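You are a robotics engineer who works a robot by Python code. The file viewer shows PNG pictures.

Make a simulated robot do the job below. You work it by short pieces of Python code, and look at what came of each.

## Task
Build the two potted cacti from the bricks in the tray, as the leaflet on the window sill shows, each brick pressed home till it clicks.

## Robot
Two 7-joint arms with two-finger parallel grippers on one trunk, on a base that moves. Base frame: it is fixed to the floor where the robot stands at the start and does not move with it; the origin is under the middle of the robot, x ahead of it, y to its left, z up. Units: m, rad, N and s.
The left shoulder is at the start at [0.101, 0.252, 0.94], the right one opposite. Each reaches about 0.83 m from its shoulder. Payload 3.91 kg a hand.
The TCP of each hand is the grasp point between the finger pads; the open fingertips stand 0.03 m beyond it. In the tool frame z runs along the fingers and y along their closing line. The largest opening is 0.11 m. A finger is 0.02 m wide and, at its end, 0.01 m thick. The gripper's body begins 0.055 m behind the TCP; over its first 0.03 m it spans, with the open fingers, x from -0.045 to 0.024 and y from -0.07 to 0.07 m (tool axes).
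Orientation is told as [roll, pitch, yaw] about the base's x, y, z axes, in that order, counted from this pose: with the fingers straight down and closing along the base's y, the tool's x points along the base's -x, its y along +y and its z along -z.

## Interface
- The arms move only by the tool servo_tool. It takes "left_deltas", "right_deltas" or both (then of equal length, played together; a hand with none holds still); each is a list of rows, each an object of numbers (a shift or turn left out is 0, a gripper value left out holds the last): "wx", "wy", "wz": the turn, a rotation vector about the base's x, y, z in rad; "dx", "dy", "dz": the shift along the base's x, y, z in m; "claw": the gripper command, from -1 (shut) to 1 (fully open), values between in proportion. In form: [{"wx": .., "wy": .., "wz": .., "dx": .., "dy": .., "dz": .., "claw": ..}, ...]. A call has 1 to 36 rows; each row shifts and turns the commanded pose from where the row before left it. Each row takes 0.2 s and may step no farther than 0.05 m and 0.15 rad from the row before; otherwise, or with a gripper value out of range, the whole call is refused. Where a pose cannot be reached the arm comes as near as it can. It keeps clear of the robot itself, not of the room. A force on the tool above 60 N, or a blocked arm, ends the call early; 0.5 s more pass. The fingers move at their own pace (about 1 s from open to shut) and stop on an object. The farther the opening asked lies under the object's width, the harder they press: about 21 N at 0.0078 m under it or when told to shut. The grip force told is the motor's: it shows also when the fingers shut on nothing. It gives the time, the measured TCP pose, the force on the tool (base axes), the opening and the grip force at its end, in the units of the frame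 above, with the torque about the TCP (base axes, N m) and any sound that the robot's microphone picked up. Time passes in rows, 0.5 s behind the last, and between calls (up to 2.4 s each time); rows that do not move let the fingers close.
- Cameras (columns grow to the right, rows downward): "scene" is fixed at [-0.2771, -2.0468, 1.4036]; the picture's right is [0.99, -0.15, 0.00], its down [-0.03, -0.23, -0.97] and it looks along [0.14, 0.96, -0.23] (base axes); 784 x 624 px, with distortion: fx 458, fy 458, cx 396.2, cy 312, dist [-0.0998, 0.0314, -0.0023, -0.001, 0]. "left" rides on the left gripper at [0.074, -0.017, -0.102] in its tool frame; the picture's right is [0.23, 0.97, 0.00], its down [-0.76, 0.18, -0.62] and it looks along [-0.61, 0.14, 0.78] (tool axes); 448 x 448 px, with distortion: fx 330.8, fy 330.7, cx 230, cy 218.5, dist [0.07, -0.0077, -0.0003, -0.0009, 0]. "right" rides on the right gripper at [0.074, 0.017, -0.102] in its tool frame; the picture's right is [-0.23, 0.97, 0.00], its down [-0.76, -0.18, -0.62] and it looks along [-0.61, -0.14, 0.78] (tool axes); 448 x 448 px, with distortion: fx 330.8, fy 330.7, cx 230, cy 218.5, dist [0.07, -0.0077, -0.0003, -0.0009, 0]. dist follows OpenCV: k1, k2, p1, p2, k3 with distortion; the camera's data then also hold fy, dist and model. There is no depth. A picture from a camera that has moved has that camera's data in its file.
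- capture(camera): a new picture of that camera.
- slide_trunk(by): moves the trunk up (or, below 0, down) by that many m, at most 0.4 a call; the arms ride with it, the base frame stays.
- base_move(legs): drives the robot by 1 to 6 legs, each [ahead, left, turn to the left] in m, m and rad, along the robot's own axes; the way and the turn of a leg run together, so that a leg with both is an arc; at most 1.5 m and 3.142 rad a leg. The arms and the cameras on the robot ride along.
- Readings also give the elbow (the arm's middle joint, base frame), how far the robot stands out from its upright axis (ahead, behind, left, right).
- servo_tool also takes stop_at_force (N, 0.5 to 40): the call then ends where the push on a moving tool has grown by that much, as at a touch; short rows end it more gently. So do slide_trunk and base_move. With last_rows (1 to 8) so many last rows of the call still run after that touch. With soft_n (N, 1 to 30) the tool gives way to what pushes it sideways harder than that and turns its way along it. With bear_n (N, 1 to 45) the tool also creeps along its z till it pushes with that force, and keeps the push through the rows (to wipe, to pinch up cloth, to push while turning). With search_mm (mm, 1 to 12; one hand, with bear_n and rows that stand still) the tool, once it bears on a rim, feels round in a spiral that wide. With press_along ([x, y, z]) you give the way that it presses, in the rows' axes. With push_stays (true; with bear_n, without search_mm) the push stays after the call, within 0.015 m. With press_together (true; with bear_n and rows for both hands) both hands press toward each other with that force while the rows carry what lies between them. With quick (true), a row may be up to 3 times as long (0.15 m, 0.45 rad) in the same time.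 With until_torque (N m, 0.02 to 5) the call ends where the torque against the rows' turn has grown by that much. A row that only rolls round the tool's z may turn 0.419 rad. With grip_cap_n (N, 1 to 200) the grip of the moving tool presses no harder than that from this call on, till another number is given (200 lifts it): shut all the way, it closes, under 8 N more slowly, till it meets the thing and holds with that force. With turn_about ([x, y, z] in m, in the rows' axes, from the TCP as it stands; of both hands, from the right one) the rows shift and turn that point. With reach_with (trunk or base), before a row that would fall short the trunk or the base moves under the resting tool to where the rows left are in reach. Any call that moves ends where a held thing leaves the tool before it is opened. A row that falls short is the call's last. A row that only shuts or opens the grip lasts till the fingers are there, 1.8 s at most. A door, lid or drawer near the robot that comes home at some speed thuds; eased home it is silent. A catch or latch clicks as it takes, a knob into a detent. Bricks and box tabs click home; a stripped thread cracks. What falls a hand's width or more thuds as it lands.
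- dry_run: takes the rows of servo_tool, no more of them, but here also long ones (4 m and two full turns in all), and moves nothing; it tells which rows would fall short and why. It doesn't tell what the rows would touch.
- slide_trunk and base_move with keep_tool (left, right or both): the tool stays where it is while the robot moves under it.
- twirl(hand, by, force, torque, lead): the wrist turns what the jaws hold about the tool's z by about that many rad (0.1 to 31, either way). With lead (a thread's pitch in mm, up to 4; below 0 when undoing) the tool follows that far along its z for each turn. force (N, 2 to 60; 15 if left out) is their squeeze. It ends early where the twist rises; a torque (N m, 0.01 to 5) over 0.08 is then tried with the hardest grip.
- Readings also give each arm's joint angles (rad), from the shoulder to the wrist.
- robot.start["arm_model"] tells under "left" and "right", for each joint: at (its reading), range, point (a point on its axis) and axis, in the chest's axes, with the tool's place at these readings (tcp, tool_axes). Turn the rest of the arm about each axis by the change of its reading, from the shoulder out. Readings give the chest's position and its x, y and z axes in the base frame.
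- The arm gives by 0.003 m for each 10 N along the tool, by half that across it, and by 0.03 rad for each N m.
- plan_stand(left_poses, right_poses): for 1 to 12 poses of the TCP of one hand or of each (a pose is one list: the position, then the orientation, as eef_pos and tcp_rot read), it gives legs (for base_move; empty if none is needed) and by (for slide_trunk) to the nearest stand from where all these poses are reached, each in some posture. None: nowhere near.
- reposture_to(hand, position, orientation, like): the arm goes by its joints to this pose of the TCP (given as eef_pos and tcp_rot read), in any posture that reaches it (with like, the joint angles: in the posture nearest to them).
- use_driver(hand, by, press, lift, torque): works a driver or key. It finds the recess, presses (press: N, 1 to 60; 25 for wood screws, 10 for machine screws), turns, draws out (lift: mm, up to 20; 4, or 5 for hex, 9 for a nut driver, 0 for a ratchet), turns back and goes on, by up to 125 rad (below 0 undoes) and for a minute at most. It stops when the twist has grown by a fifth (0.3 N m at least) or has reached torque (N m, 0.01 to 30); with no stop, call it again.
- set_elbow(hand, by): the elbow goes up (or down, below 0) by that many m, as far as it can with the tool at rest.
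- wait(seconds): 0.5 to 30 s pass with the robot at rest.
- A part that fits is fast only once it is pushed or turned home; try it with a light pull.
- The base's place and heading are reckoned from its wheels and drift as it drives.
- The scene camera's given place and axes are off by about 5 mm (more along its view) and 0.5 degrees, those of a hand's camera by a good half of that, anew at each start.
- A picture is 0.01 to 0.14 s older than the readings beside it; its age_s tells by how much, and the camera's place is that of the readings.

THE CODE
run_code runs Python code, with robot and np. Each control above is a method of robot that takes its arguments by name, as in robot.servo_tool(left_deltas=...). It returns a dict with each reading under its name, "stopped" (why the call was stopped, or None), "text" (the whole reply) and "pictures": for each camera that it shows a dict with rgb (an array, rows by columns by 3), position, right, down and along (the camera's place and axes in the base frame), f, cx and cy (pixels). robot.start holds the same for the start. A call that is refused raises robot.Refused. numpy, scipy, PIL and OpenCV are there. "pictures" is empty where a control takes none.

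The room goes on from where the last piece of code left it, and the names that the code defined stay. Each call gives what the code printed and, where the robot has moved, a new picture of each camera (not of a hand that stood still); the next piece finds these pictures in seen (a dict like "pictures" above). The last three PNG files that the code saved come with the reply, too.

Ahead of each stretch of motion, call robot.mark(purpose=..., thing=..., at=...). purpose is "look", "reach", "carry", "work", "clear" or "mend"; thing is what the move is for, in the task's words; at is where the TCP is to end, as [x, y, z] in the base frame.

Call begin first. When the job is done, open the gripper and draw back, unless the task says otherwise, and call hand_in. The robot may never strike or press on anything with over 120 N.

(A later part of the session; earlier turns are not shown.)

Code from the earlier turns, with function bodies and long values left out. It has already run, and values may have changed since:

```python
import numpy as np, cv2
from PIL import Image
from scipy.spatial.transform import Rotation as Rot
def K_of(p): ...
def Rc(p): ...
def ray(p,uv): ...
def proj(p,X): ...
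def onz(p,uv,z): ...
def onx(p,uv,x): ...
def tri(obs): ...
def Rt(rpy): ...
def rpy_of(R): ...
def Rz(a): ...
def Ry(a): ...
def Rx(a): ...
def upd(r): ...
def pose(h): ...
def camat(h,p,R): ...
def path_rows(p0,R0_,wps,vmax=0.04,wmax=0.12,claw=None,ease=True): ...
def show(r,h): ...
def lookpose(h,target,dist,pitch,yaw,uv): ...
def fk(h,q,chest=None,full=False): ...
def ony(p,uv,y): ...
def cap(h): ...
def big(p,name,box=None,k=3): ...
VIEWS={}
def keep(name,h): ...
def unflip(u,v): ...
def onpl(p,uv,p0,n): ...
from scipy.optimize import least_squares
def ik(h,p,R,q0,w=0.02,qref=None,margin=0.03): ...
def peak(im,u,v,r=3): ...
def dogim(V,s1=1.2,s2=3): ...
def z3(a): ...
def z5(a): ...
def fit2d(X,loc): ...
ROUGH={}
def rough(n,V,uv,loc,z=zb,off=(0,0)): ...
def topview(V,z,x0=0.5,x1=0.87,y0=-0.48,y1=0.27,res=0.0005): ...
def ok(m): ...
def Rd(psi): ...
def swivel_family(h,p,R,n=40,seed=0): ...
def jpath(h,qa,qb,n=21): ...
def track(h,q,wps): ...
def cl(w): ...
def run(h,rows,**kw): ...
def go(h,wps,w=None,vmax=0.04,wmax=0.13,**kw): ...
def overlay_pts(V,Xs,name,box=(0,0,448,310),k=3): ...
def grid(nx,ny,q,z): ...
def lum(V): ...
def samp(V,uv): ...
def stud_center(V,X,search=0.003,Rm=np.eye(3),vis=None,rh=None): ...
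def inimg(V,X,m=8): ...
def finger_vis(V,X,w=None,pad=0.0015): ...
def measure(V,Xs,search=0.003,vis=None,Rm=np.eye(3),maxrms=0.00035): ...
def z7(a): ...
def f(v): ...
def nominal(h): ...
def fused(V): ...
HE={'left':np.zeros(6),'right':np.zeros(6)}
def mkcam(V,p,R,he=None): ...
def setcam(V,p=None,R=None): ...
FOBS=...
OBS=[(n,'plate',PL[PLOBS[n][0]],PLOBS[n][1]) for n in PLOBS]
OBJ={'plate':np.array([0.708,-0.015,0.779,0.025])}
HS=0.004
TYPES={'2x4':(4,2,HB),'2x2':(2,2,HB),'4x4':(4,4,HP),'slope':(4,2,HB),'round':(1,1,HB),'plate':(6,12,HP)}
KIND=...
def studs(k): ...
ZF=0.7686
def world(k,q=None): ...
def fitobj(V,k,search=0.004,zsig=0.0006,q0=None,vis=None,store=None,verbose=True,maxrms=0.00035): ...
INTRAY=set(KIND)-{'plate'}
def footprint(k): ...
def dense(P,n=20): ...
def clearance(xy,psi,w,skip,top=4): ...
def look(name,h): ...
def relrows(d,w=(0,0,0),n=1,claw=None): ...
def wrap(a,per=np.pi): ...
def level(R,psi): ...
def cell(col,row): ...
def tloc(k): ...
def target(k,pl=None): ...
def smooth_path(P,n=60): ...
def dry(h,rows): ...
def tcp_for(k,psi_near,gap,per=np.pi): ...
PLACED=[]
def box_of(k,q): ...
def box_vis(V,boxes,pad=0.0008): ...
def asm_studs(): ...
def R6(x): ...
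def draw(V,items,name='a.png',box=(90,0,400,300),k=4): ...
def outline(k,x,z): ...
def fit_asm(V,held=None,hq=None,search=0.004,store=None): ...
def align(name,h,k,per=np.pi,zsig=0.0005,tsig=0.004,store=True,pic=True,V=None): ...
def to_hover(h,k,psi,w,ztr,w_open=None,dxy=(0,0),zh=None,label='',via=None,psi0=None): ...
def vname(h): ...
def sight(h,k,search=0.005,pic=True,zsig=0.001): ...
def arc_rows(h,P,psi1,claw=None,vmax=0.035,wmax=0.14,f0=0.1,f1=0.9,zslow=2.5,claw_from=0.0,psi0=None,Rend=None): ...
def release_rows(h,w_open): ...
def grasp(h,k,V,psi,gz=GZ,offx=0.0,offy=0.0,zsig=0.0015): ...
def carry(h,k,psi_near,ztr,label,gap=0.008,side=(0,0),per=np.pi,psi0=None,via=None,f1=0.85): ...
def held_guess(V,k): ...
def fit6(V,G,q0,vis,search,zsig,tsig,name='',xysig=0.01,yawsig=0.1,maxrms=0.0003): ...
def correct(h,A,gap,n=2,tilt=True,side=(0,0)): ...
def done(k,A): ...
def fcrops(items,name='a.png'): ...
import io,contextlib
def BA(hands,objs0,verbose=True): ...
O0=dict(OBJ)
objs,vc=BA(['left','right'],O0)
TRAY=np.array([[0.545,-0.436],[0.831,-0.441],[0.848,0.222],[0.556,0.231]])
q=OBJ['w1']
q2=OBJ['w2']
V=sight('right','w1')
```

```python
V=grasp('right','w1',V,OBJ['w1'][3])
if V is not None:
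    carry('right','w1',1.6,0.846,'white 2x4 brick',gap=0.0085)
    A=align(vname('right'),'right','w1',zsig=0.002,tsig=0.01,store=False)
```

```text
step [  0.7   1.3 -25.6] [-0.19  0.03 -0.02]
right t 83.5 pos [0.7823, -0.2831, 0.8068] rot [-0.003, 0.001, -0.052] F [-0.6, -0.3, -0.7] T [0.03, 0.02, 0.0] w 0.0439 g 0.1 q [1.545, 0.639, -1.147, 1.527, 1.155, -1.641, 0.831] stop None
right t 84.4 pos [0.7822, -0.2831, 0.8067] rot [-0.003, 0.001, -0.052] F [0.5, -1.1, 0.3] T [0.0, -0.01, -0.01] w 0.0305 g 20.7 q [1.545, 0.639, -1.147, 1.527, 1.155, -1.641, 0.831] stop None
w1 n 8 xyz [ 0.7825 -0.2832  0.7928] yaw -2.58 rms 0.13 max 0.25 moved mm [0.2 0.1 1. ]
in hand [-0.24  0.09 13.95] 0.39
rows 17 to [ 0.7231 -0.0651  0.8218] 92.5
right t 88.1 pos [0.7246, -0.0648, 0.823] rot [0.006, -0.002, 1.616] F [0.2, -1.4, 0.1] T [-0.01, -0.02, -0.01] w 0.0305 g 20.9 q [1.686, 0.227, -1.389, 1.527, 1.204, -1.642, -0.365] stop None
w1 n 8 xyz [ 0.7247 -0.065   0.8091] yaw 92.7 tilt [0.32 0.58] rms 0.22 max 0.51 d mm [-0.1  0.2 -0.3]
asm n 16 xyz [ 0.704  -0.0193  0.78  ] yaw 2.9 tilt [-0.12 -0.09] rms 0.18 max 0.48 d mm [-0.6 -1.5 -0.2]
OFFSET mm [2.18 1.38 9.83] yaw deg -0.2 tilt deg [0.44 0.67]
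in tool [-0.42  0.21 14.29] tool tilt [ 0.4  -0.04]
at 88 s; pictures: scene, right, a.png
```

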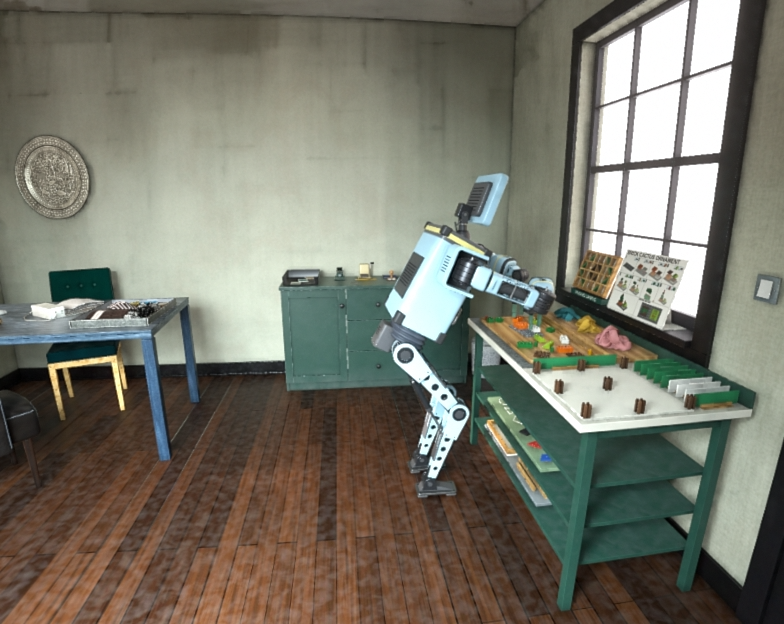

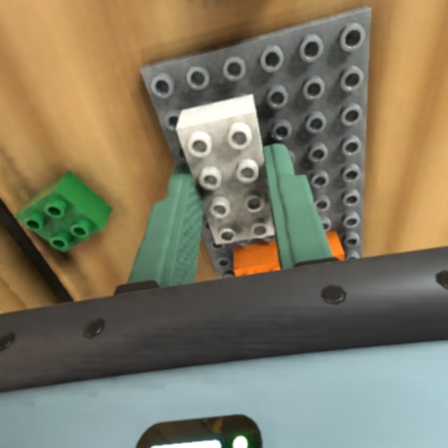

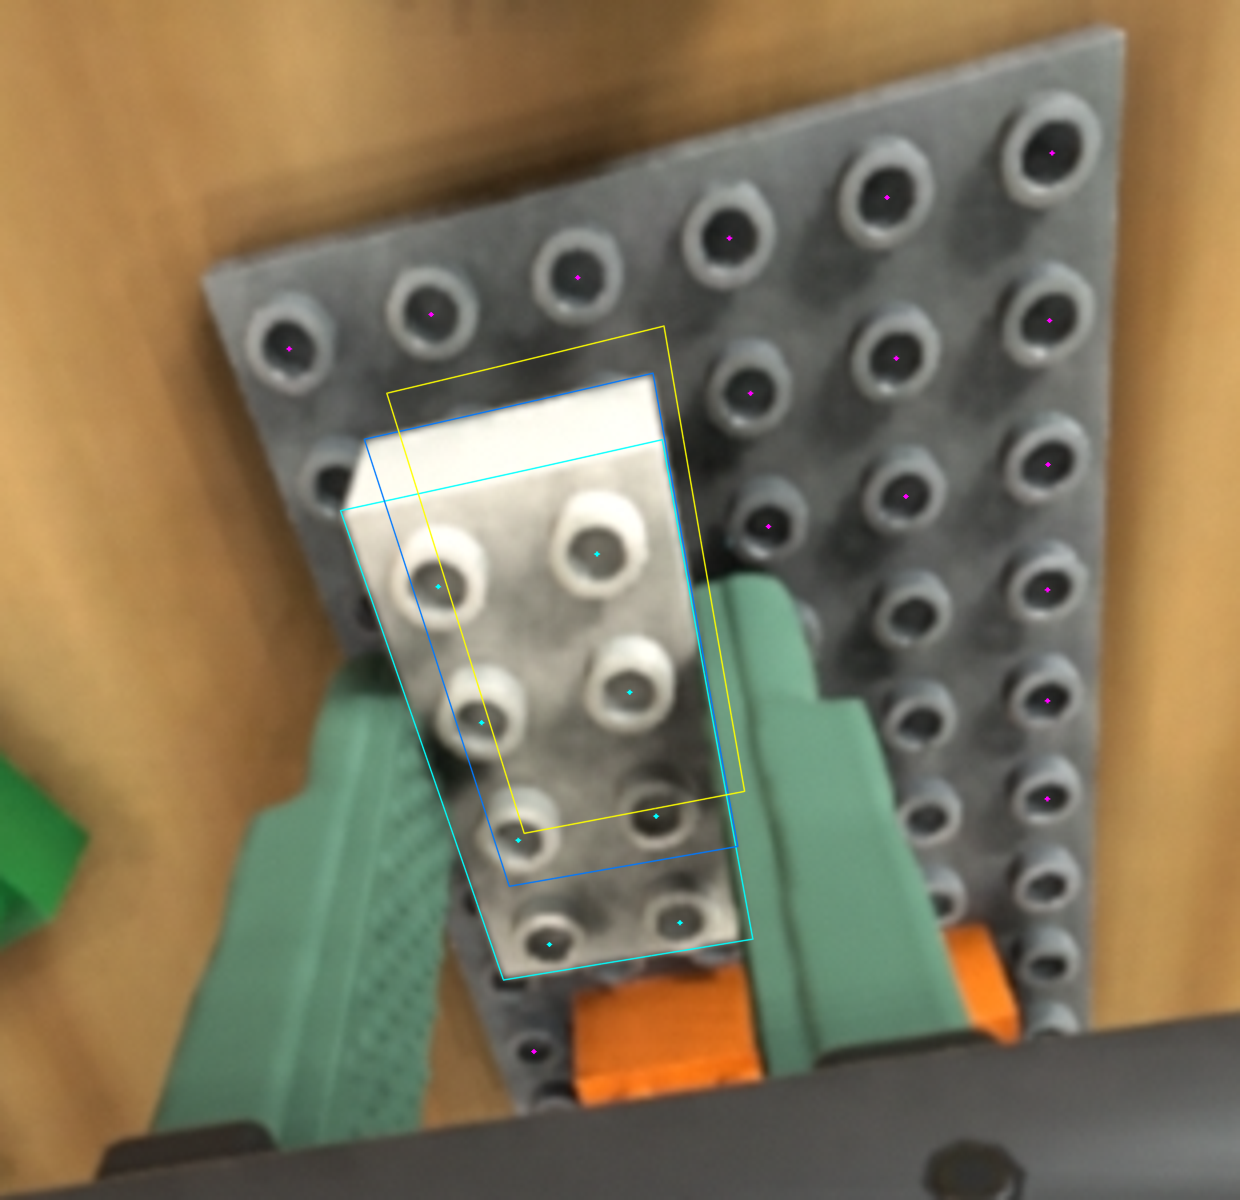

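```python
def seat(h,k,A,label,force=25,tol=0.00042,per=np.pi,zsig=0.001,tsig=0.003,side=(0,0),tilt=False,al=None,press=True,gap=0.0047):
    al=al or (lambda pic=False:align(vname(h),h,k,per=per,zsig=zsig,tsig=tsig,store=False,pic=pic))
    home=A['V']['tcp'][0]-A['d']
    robot.mark(purpose='work',thing=label+', pressed home',at=[float(v) for v in home])
    for it in range(3):
        e=np.linalg.norm(A['d'][:2]-side)+abs(A['dyaw'])*TYPES[KIND[k]][0]*0.004
        if e<tol and A['d'][2]<0.0062: break
        r=run(h,correct(h,A,gap,n=2 if np.linalg.norm(A['d']-[0,0,gap])>0.003 else 1,tilt=tilt,side=side))
        A=al()
        if r[h+'_contact_force'][2]>4: print('TOUCH'); return A
    e=np.linalg.norm(A['d'][:2]-side)+abs(A['dyaw'])*TYPES[KIND[k]][0]*0.004
    if e>=tol*1.3 or not press: print('not pressed',e); return A
    r=run(h,[dict(dz=0.0)]*5,bear_n=force,press_along=[0,0,-1])
    A=al(True); A['click']='click' in r['text']
    return A
A=align(None,'right','w1',zsig=0.001,tsig=0.003,store=False,pic=False,V=A['V'])
A=seat('right','w1',A,'white 2x4 brick')
```

```text
w1 n 8 xyz [ 0.7247 -0.0652  0.8093] yaw 92.65 tilt [0.11 0.15] rms 0.26 max 0.43 d mm [-0.2  0.  -0.1]
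asm n 16 xyz [ 0.704  -0.0193  0.78  ] yaw 2.9 tilt [-0.12 -0.09] rms 0.18 max 0.48 d mm [-0.6 -1.5 -0.2]
OFFSET mm [ 2.32  1.14 10.03] yaw deg -0.26 tilt deg [0.23 0.24]
in tool [-0.28  0.24 14.08] tool tilt [ 0.4  -0.04]
step mm [-2.25 -1.26 -5.33] deg [0.   0.   0.26]
right t 89.0 pos [0.7212, -0.0666, 0.8174] rot [0.004, 0.001, 1.616] F [-0.1, -0.5, -0.8] T [0.0, -0.02, 0.0] w 0.0305 g 20.6 q [1.677, 0.23, -1.395, 1.538, 1.196, -1.635, -0.36] stop None
w1 n 8 xyz [ 0.721  -0.0661  0.8036] yaw 92.6 tilt [0.11 0.14] rms 0.25 max 0.43 d mm [-0.2  0.  -0.2]
asm n 18 xyz [ 0.703  -0.0193  0.7792] yaw 2.91 tilt [-0.28 -0.11] rms 0.14 max 0.28 d mm [-1.7 -1.6 -1. ]
OFFSET mm [-0.42  0.35  4.94] yaw deg -0.31 tilt deg [0.38 0.25]
in tool [-0.29  0.24 14.12] tool tilt [0.29 0.02]
step mm [ 0.44 -0.33 -0.24] deg [0.   0.   0.31]
right t 89.4 pos [0.7217, -0.0679, 0.8159] rot [0.005, 0.0, 1.623] F [-0.2, -0.8, 1.2] T [-0.01, -0.02, -0.03] w 0.0305 g 20.7 q [1.677, 0.23, -1.396, 1.536, 1.194, -1.634, -0.368] stop None
w1 n 8 xyz [ 0.7217 -0.0667  0.8021] yaw 93.07 tilt [0.1  0.14] rms 0.24 max 0.4 d mm [-0.1  0.  -0.1]
asm n 17 xyz [ 0.7035 -0.0199  0.7786] yaw 2.95 tilt [-0.23 -0.16] rms 0.14 max 0.33 d mm [-1.1 -2.2 -1.6]
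OFFSET mm [-0.31  0.42  4.04] yaw deg 0.12 tilt deg [0.33 0.3 ]
in tool [-0.26  0.24 14.07] tool tilt [ 0.35 -0.01]
step mm [ 0.34 -0.41  0.66] deg [ 0.    0.   -0.12]
right t 89.8 pos [0.7218, -0.0673, 0.8167] rot [0.005, 0.0, 1.625] F [0.4, -0.1, 0.3] T [-0.03, 0.03, 0.0] w 0.0305 g 21.2 q [1.677, 0.23, -1.396, 1.536, 1.197, -1.635, -0.368] stop None
w1 n 8 xyz [ 0.7216 -0.067   0.8034] yaw 93.14 tilt [0.12 0.17] rms 0.28 max 0.44 d mm [-0.1  0.  -0.2]
asm n 17 xyz [ 0.7035 -0.0202  0.7792] yaw 2.94 tilt [-0.22 -0.09] rms 0.16 max 0.38 d mm [-1.1 -2.5 -1. ]
OFFSET mm [-0.32  0.41  4.8 ] yaw deg 0.2 tilt deg [0.34 0.26]
in tool [-0.29  0.23 14.14] tool tilt [0.3  0.01]
not pressed 0.0005766973018259806
at 90 s; pictures: scene, right
```

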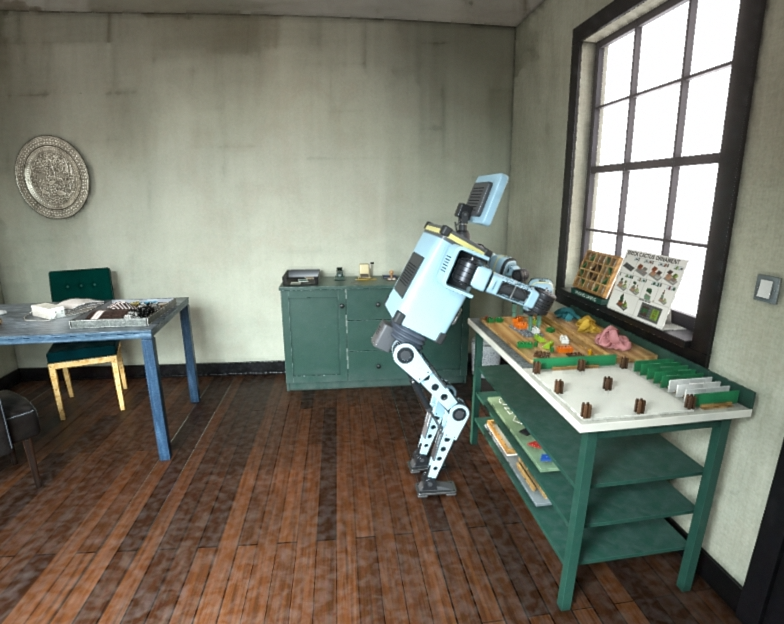

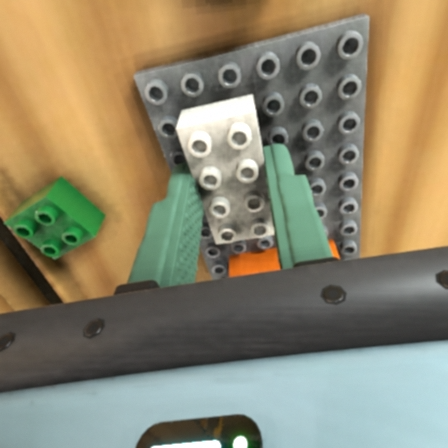

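```python
def press(h,k,force=25,n=5,al=None,**kw):
    r=run(h,[dict(dz=0.0)]*n,bear_n=force,press_along=[0,0,-1])
    A=(al or (lambda pic:align(vname(h),h,k,store=False,pic=pic,**{**dict(zsig=0.002,tsig=0.003),**kw})))(True); A['click']='click' in r['text']
    return A
A=press('right','w1')
```

```text
right t 91.1 pos [0.7211, -0.0676, 0.8122] rot [0.003, -0.002, 1.625] F [-2.7, -4.0, 23.2] T [-0.14, 0.12, 0.0] w 0.0305 g 21.3 q [1.669, 0.227, -1.4, 1.524, 1.187, -1.627, -0.377] stop None
  >> heard: click
w1 n 8 xyz [ 0.7216 -0.067   0.7973] yaw 93.15 tilt [0.11 0.07] rms 0.23 max 0.41 d mm [-0.2  0.2 -0.3]
asm n 18 xyz [ 0.7028 -0.0201  0.7783] yaw 3.21 tilt [-0.17 -0.11] rms 0.17 max 0.31 d mm [-1.8 -2.4 -1.9]
OFFSET mm [ 0.12  0.26 -0.3 ] yaw deg -0.05 tilt deg [0.27 0.18]
in tool [-0.43  0.25 14.2 ] tool tilt [ 0.23 -0.05]
at 91 s; pictures: scene, right, a.png
```

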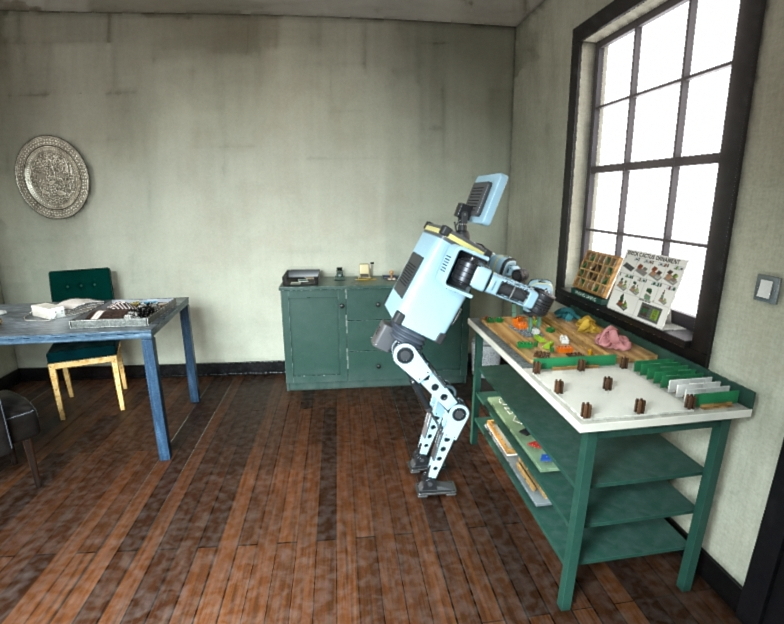

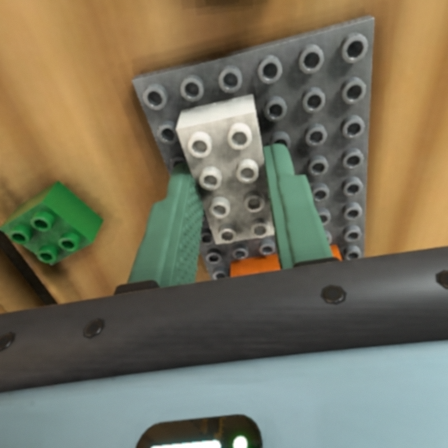

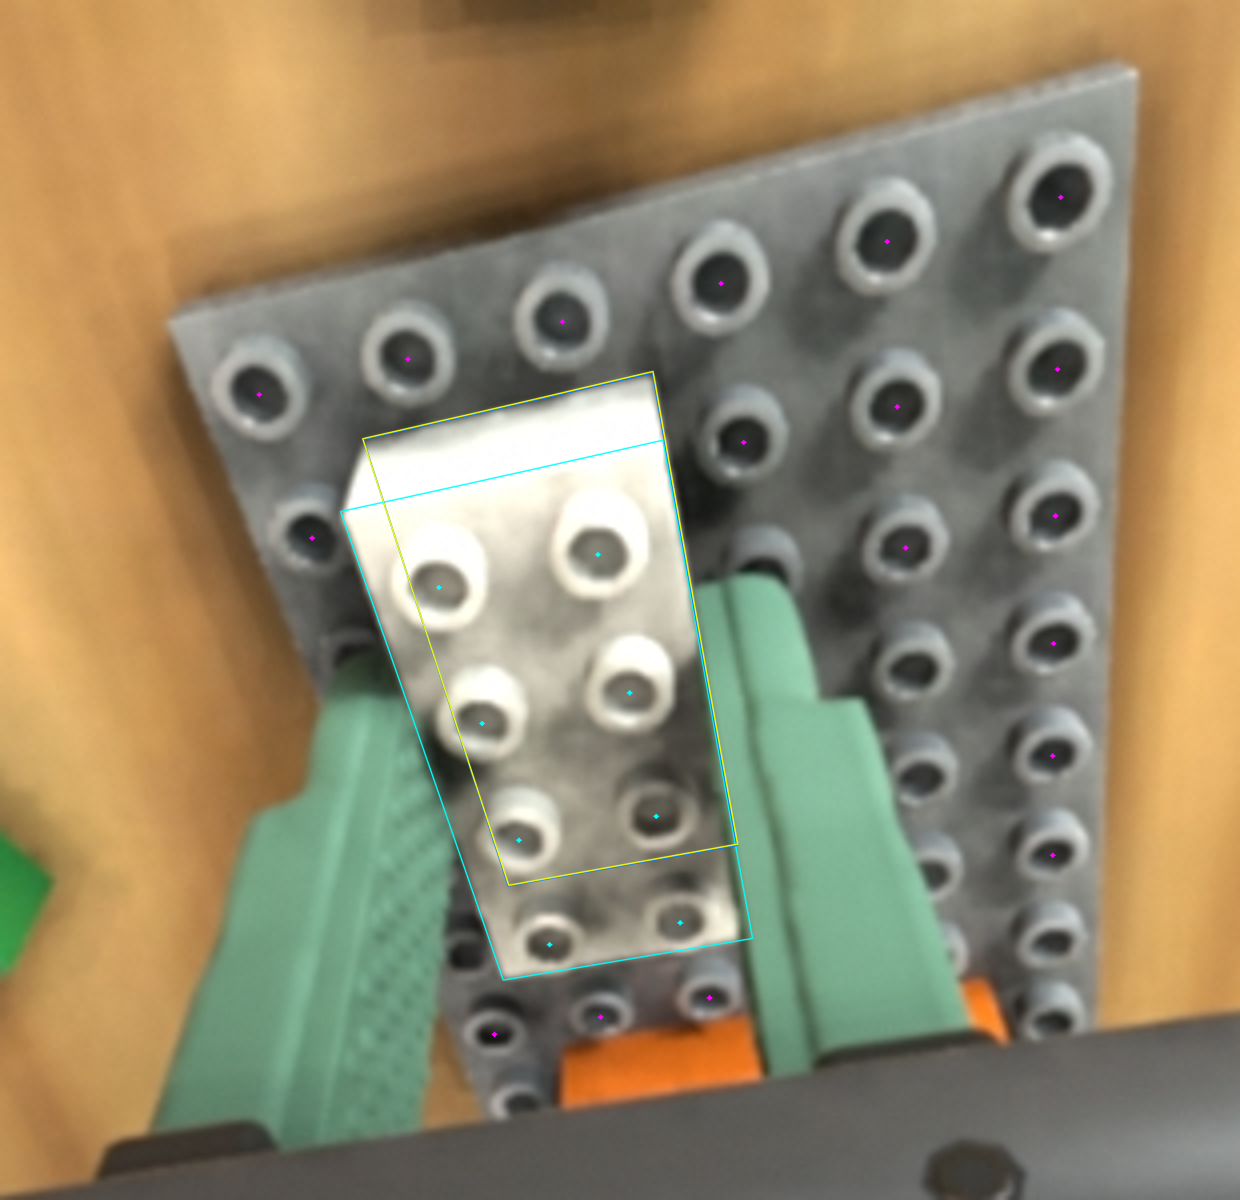

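```python
def done(k,A):
    PLACED.append(k); OBJ['plate']=A['xa'][:4].copy(); OBJ['plate'][2]=0.7792
done('w1',A)
q=OBJ['w2']
to_hover('right','w2',q[3]-np.pi/2,0.072,0.85,w_open=0.043,label='white 2x4 brick',zh=0.830)
V=sight('right','w2',pic=False)
def finger_rects(xy,psi,w,z):
    return [np.c_[dense(np.array([[-.01,sg*w/2],[.01,sg*w/2],[.01,sg*(w/2+.0105)],[-.01,sg*(w/2+.0105)]]),3)@Rz(psi)[:2,:2].T+xy[:2],np.full(12,z)] for sg in(-1,1)]
q=OBJ['w2']
draw(V,[('ln',outline('w2',q,'bot'),(0,120,255))]+[('ln',F,(255,255,0)) for F in finger_rects(q,q[3]-np.pi/2,0.072,0.777)]+[('ln',np.c_[dense(TRAY,60)[60:120],np.full(60,0.78)],(255,0,255))],box=(60,0,448,290),k=3)
```

```text
right t 92.0 pos [0.7225, -0.0683, 0.8109] rot [0.002, -0.002, 1.624] F [0.0, 0.3, 0.7] T [0.02, 0.01, -0.01] w 0.0427 g 0.2 q [1.667, 0.234, -1.398, 1.538, 1.183, -1.628, -0.37] stop None
rows 18
right t 96.1 pos [0.8063, -0.2038, 0.8309] rot [-0.002, 0.004, -0.361] F [-1.9, -0.1, -0.2] T [-0.02, -0.04, 0.02] w 0.0717 g 0.1 q [1.588, 0.405, -1.094, 1.372, 1.087, -1.735, 1.178] stop None
w2 n 8 xyz [ 0.8076 -0.2072  0.7916] yaw 69.37 rms 0.08 max 0.17 moved mm [-0.5  0.8 -0.4]
in tool [-1.43 -1.98 39.55] yaw 0.02 tool tilt [-0.09  0.23]
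at 96 s; pictures: scene, right, a.png
```

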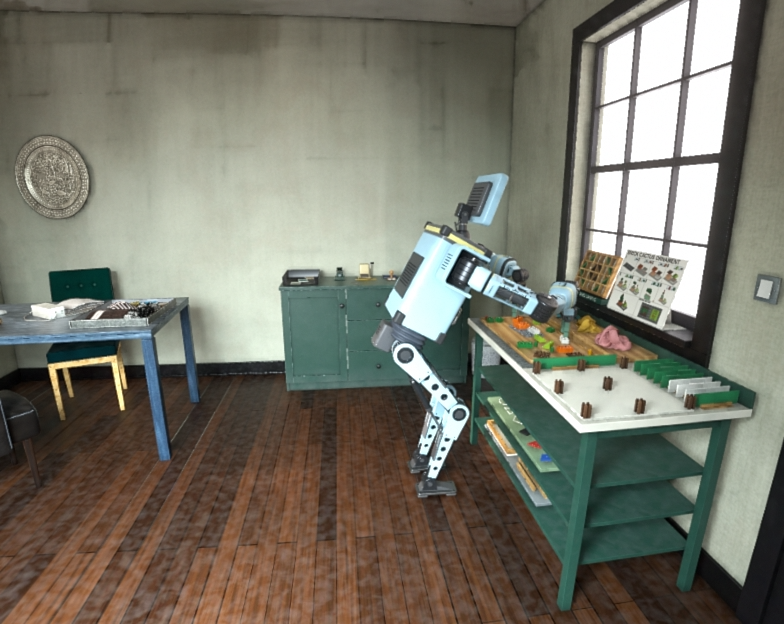

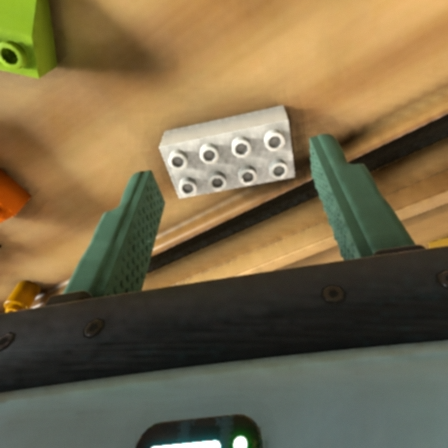

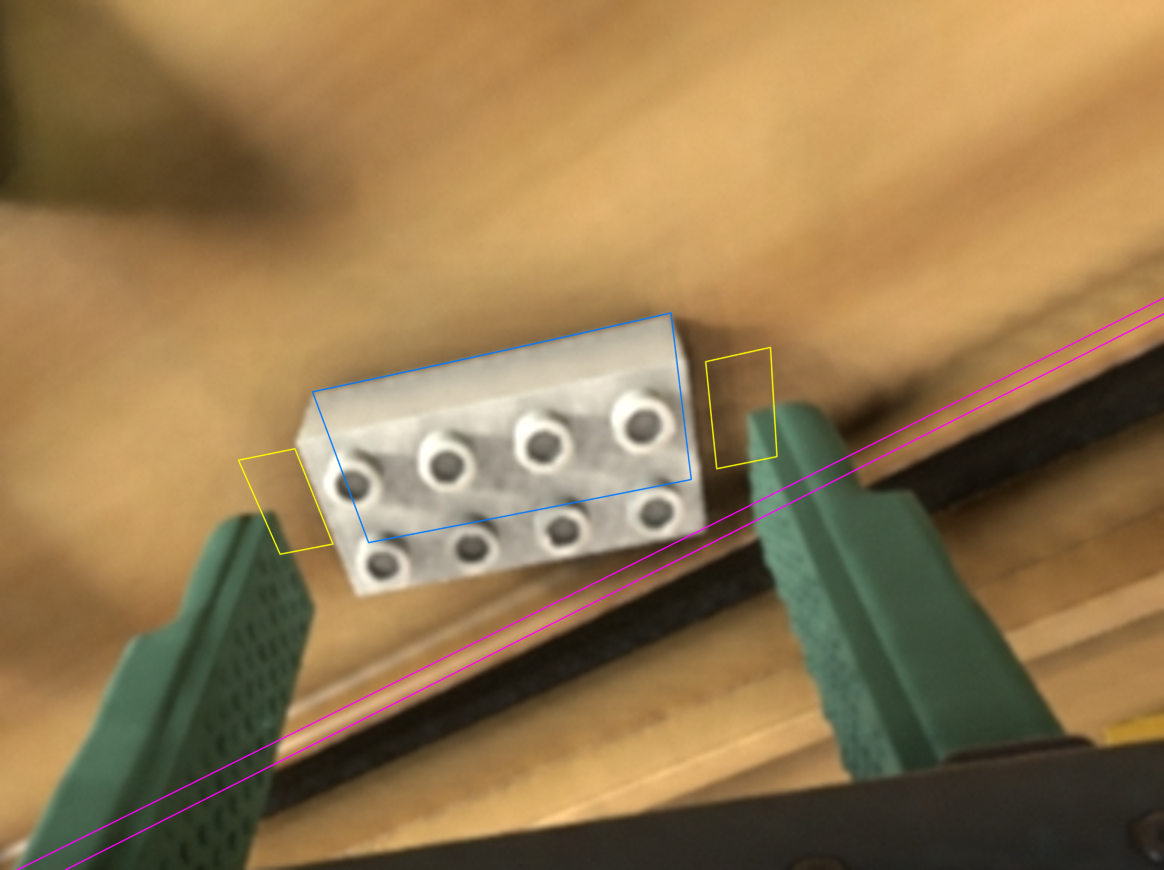

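```python
V=grasp('right','w2',V,OBJ['w2'][3]-np.pi/2,gz=0.0155,offx=-0.0007)
if V is not None:
    carry('right','w2',0,0.848,'white 2x4 brick',gap=0.009,side=(-0.006,0))
    A=align(vname('right'),'right','w2',zsig=0.001,tsig=0.003,store=False)
```

```text
step [ -0.2  -2.1 -24.1] [ 0.   -0.25  0.02]
right t 97.5 pos [0.8056, -0.2075, 0.8063] rot [0.001, -0.005, -0.362] F [-0.1, -0.4, 0.7] T [-0.01, 0.02, -0.01] w 0.0717 g 0.0 q [1.56, 0.414, -1.124, 1.363, 1.066, -1.677, 1.173] stop None
right t 98.5 pos [0.8061, -0.2079, 0.8072] rot [-0.001, -0.005, -0.362] F [-0.2, 0.6, 0.5] T [0.02, -0.02, 0.01] w 0.0625 g 21.2 q [1.56, 0.412, -1.122, 1.361, 1.066, -1.679, 1.173] stop None
w2 n 8 xyz [ 0.8088 -0.208   0.7911] yaw 69.33 rms 0.13 max 0.26 moved mm [ 1.4 -0.5 -0.6]
in hand [-2.22  0.04 16.13] 0.07
rows 11 to [ 0.6813 -0.0691  0.8235] 3.1
right t 101.2 pos [0.6817, -0.0701, 0.8224] rot [0.0, 0.001, 0.055] F [-0.2, 0.6, -0.1] T [-0.04, 0.01, 0.01] w 0.0625 g 20.8 q [1.609, 0.271, -1.347, 1.712, 1.148, -1.714, 1.302] stop None
w2 n 8 xyz [ 0.684  -0.0699  0.8067] yaw 93.15 tilt [0.03 0.07] rms 0.12 max 0.21 d mm [-0.1 -0.   0.2]
asm n 24 xyz [ 0.7029 -0.0191  0.7787] yaw 3.17 tilt [-0.17  0.06] rms 0.33 max 0.76 d mm [ 0.1  1.1 -0.5]
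OFFSET mm [-5.67 -1.74  8.63] yaw deg -0.02 tilt deg [0.19 0.01]
in tool [-2.08  0.05 15.98] tool tilt [0.03 0.1 ]
at 101 s; pictures: scene, right, a.png
```

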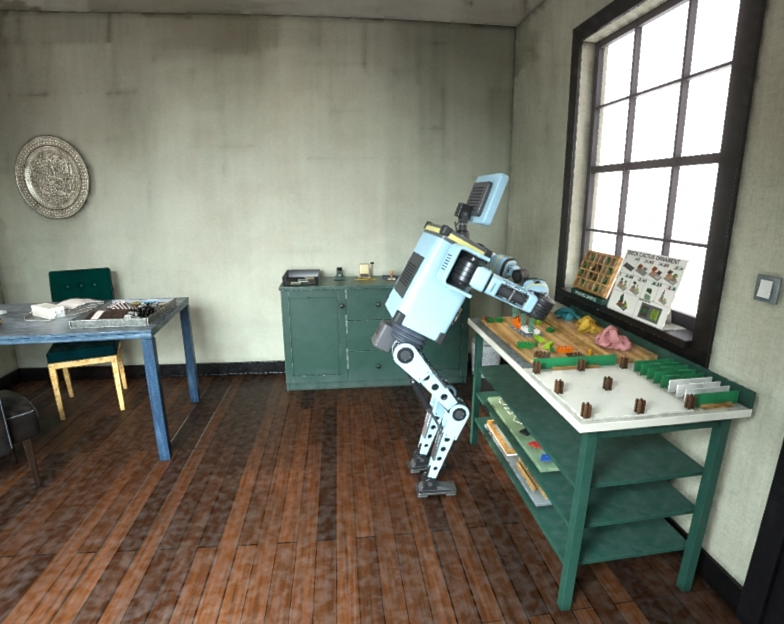

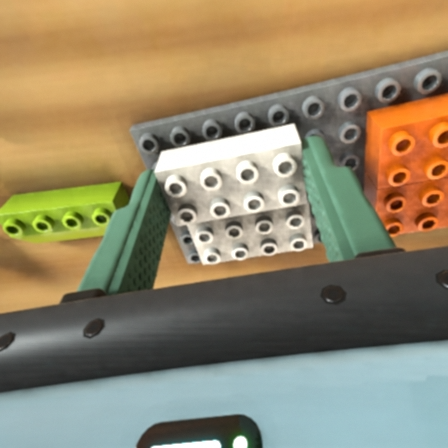

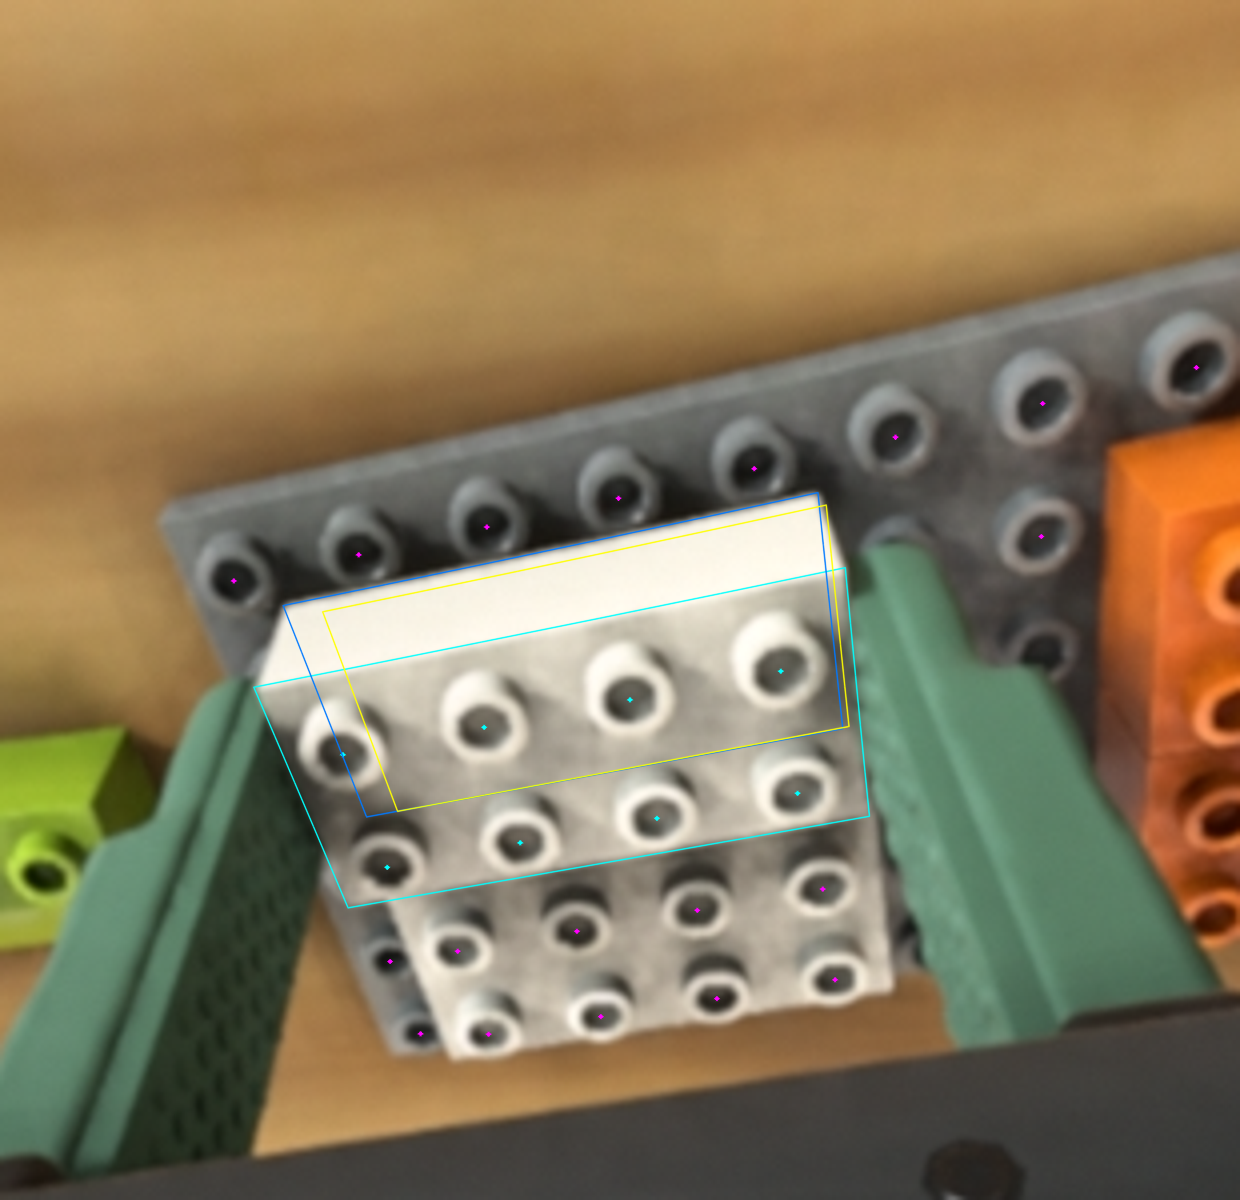

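```python
A=seat('right','w2',A,'white 2x4 brick',tol=0.00055,side=(-0.0002,0))
```

```text
step mm [ 5.36  2.05 -3.93] deg [0.   0.   0.02]
right t 101.8 pos [0.689, -0.0687, 0.8186] rot [0.0, 0.003, 0.057] F [-0.1, -0.2, 0.3] T [0.0, 0.01, -0.01] w 0.0625 g 21.1 q [1.609, 0.26, -1.349, 1.677, 1.145, -1.703, 1.279] stop None
w2 n 8 xyz [ 0.6915 -0.0684  0.803 ] yaw 93.24 tilt [0.02 0.06] rms 0.1 max 0.17 d mm [-0.1 -0.   0.1]
asm n 24 xyz [ 0.7038 -0.0191  0.7793] yaw 3.31 tilt [-0.11 -0.02] rms 0.33 max 1.02 d mm [1.1 1.  0.1]
OFFSET mm [ 0.78 -0.48  4.42] yaw deg -0.08 tilt deg [0.12 0.09]
in tool [-2.09  0.05 16.  ] tool tilt [0.04 0.18]
step mm [-1.01  0.43  0.28] deg [0.   0.   0.08]
right t 102.3 pos [0.6868, -0.0686, 0.8202] rot [0.0, 0.001, 0.055] F [-0.3, -0.2, -0.4] T [-0.01, 0.0, 0.03] w 0.0625 g 21.0 q [1.607, 0.26, -1.349, 1.682, 1.143, -1.703, 1.283] stop None
w2 n 8 xyz [ 0.6897 -0.0689  0.8033] yaw 93.12 tilt [0.03 0.06] rms 0.11 max 0.16 d mm [-0.1 -0.   0.2]
asm n 24 xyz [ 0.7033 -0.02    0.7793] yaw 3.23 tilt [-0.11 -0.04] rms 0.3 max 0.9 d mm [0.5 0.1 0.1]
OFFSET mm [-0.36 -0.03  4.7 ] yaw deg -0.11 tilt deg [0.14 0.1 ]
in tool [-2.08  0.05 15.98] tool tilt [0.07 0.05]
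right t 103.6 pos [0.688, -0.0682, 0.8133] rot [0.0, 0.0, 0.055] F [-3.3, -2.9, 23.2] T [-0.14, 0.15, 0.02] w 0.0629 g 21.5 q [1.597, 0.258, -1.353, 1.67, 1.131, -1.695, 1.274] stop None
  >> heard: click
w2 n 8 xyz [ 0.6904 -0.0684  0.798 ] yaw 93.29 tilt [ 0.04 -0.18] rms 0.16 max 0.25 d mm [-0.4 -0.   0.6]
asm n 23 xyz [ 0.7037 -0.0196  0.7789] yaw 3.21 tilt [-0.04 -0.01] rms 0.33 max 1.11 d mm [ 0.9  0.5 -0.3]
OFFSET mm [ 0.1   0.03 -0.15] yaw deg 0.08 tilt deg [ 0.08 -0.18]
in tool [-1.82  0.06 15.5 ] tool tilt [ 0.06 -0.03]
at 104 s; pictures: scene, right, a.png
```

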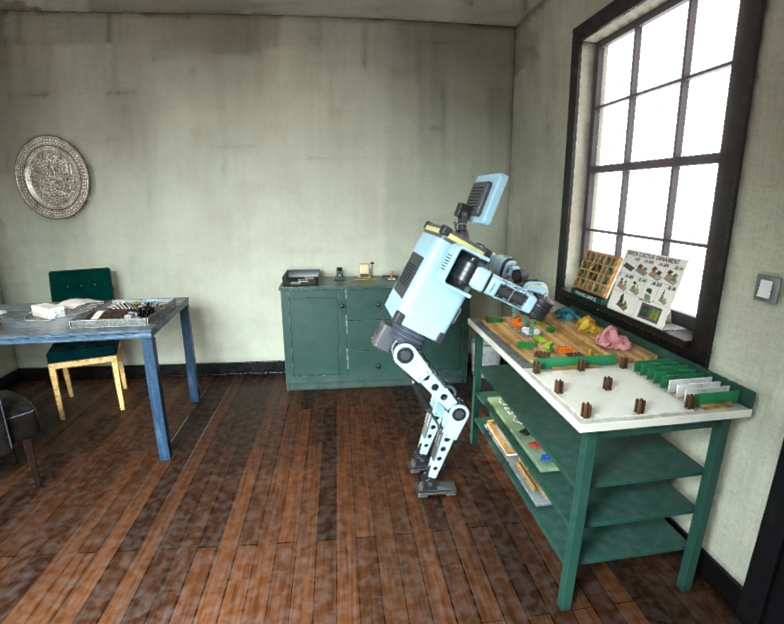

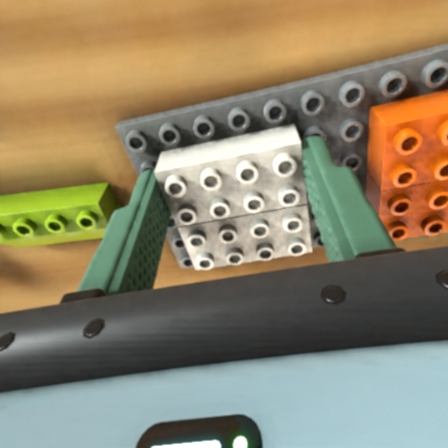

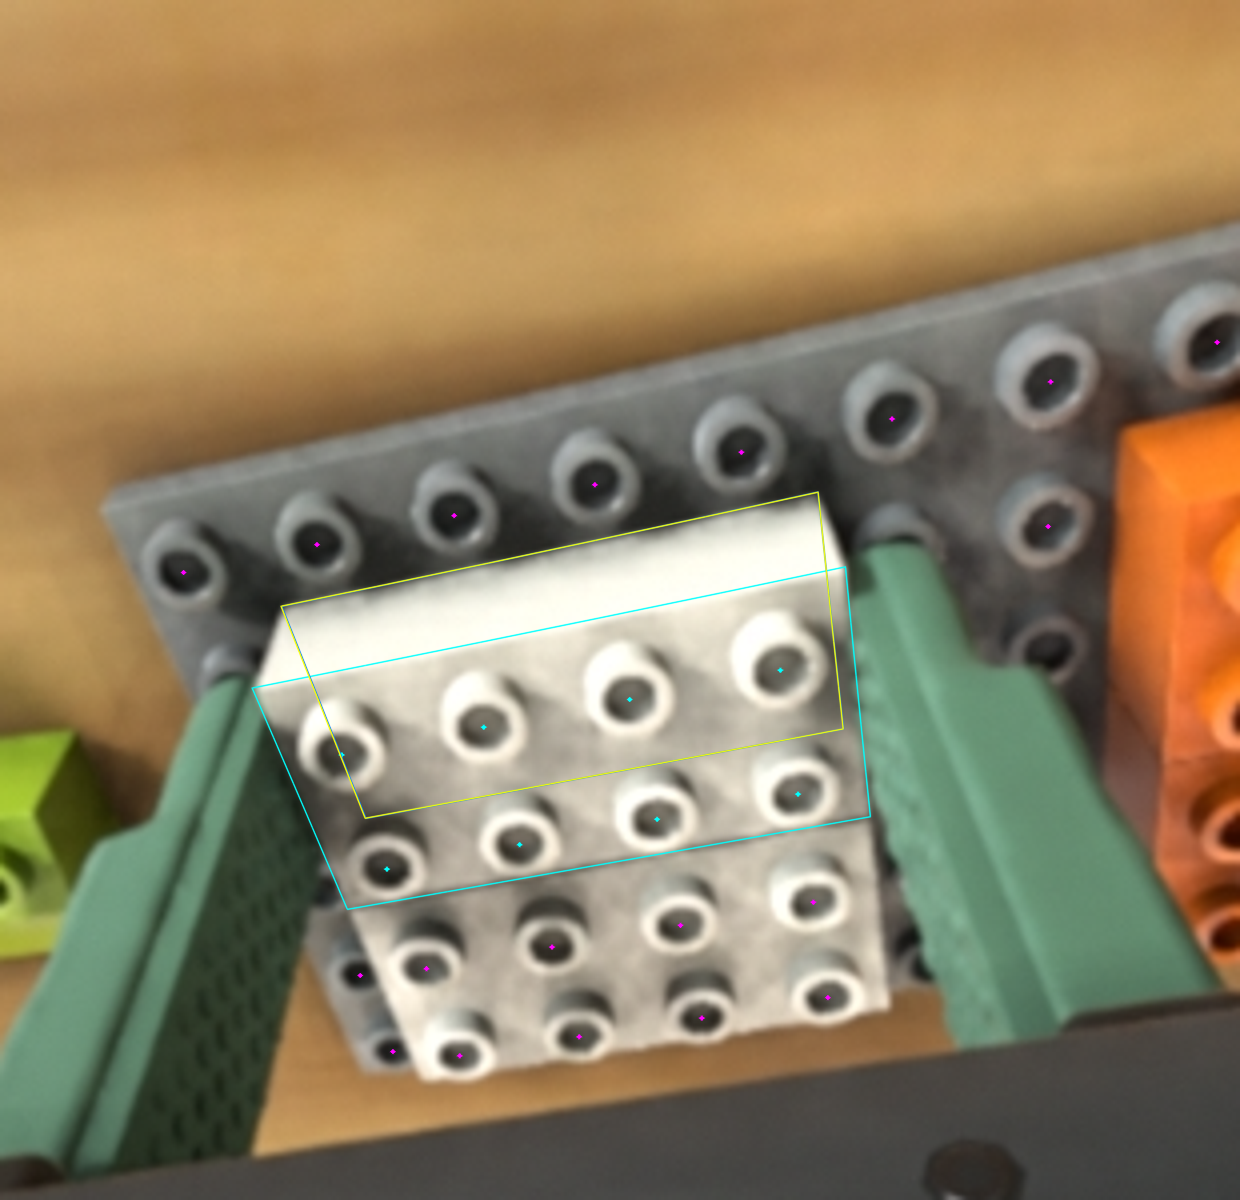

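```python
done('w2',A)
def correct(h,A,gap,n=2,tilt=True,side=(0,0)):
    d=-A['d']+[side[0],side[1],gap]; w=np.array([0,0,-A['dyaw']])
    if tilt: w[:2]=-(A['xh'][4:]-A['xa'][4:])
    p,R=A['V']['tcp']; c=A['xh'][:3]-[0,0,0.02]; d=d-np.cross(w,c-p)
    print('step mm',np.round(d*1e3,2),'deg',np.round(np.degrees(w),2))
    fr={1:[1.0],2:[0.55,0.3,0.15],3:[0.35,0.35,0.2,0.1]}[n]
    return [relrows(d*f,w*f)[0] for f in fr]
q=OBJ['o3']; print(clearance(q,q[3],0.043,'o3'))
to_hover('right','o3',q[3],0.043,0.85,w_open=0.074,label='orange 2x4 brick',zh=0.830)
V=sight('right','o3')
```

```text
[(3.8, 'b2', -1), (35.8, 'l1', 1), (43.1, 'c2', 1), (44.5, 'c2', -1)]
right t 104.5 pos [0.6873, -0.0672, 0.8121] rot [0.0, 0.0, 0.055] F [-0.7, 0.4, 0.4] T [0.03, 0.02, 0.0] w 0.0735 g 0.1 q [1.595, 0.26, -1.353, 1.681, 1.127, -1.696, 1.283] stop None
rows 11
right t 107.2 pos [0.7394, -0.341, 0.83] rot [-0.001, 0.002, -0.083] F [0.3, 0.5, 0.0] T [0.01, -0.01, -0.01] w 0.0426 g 0.1 q [1.559, 0.871, -1.176, 1.738, 1.258, -1.62, 0.876] stop None
o3 n 8 xyz [ 0.7382 -0.3395  0.792 ] yaw -4.77 rms 0.07 max 0.16 moved mm [ 0.2  0.  -0. ]
in tool [ 1.6   1.34 38.61] yaw 0.04 tool tilt [-0.08  0.12]
at 107 s; pictures: scene, right, a.png
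```

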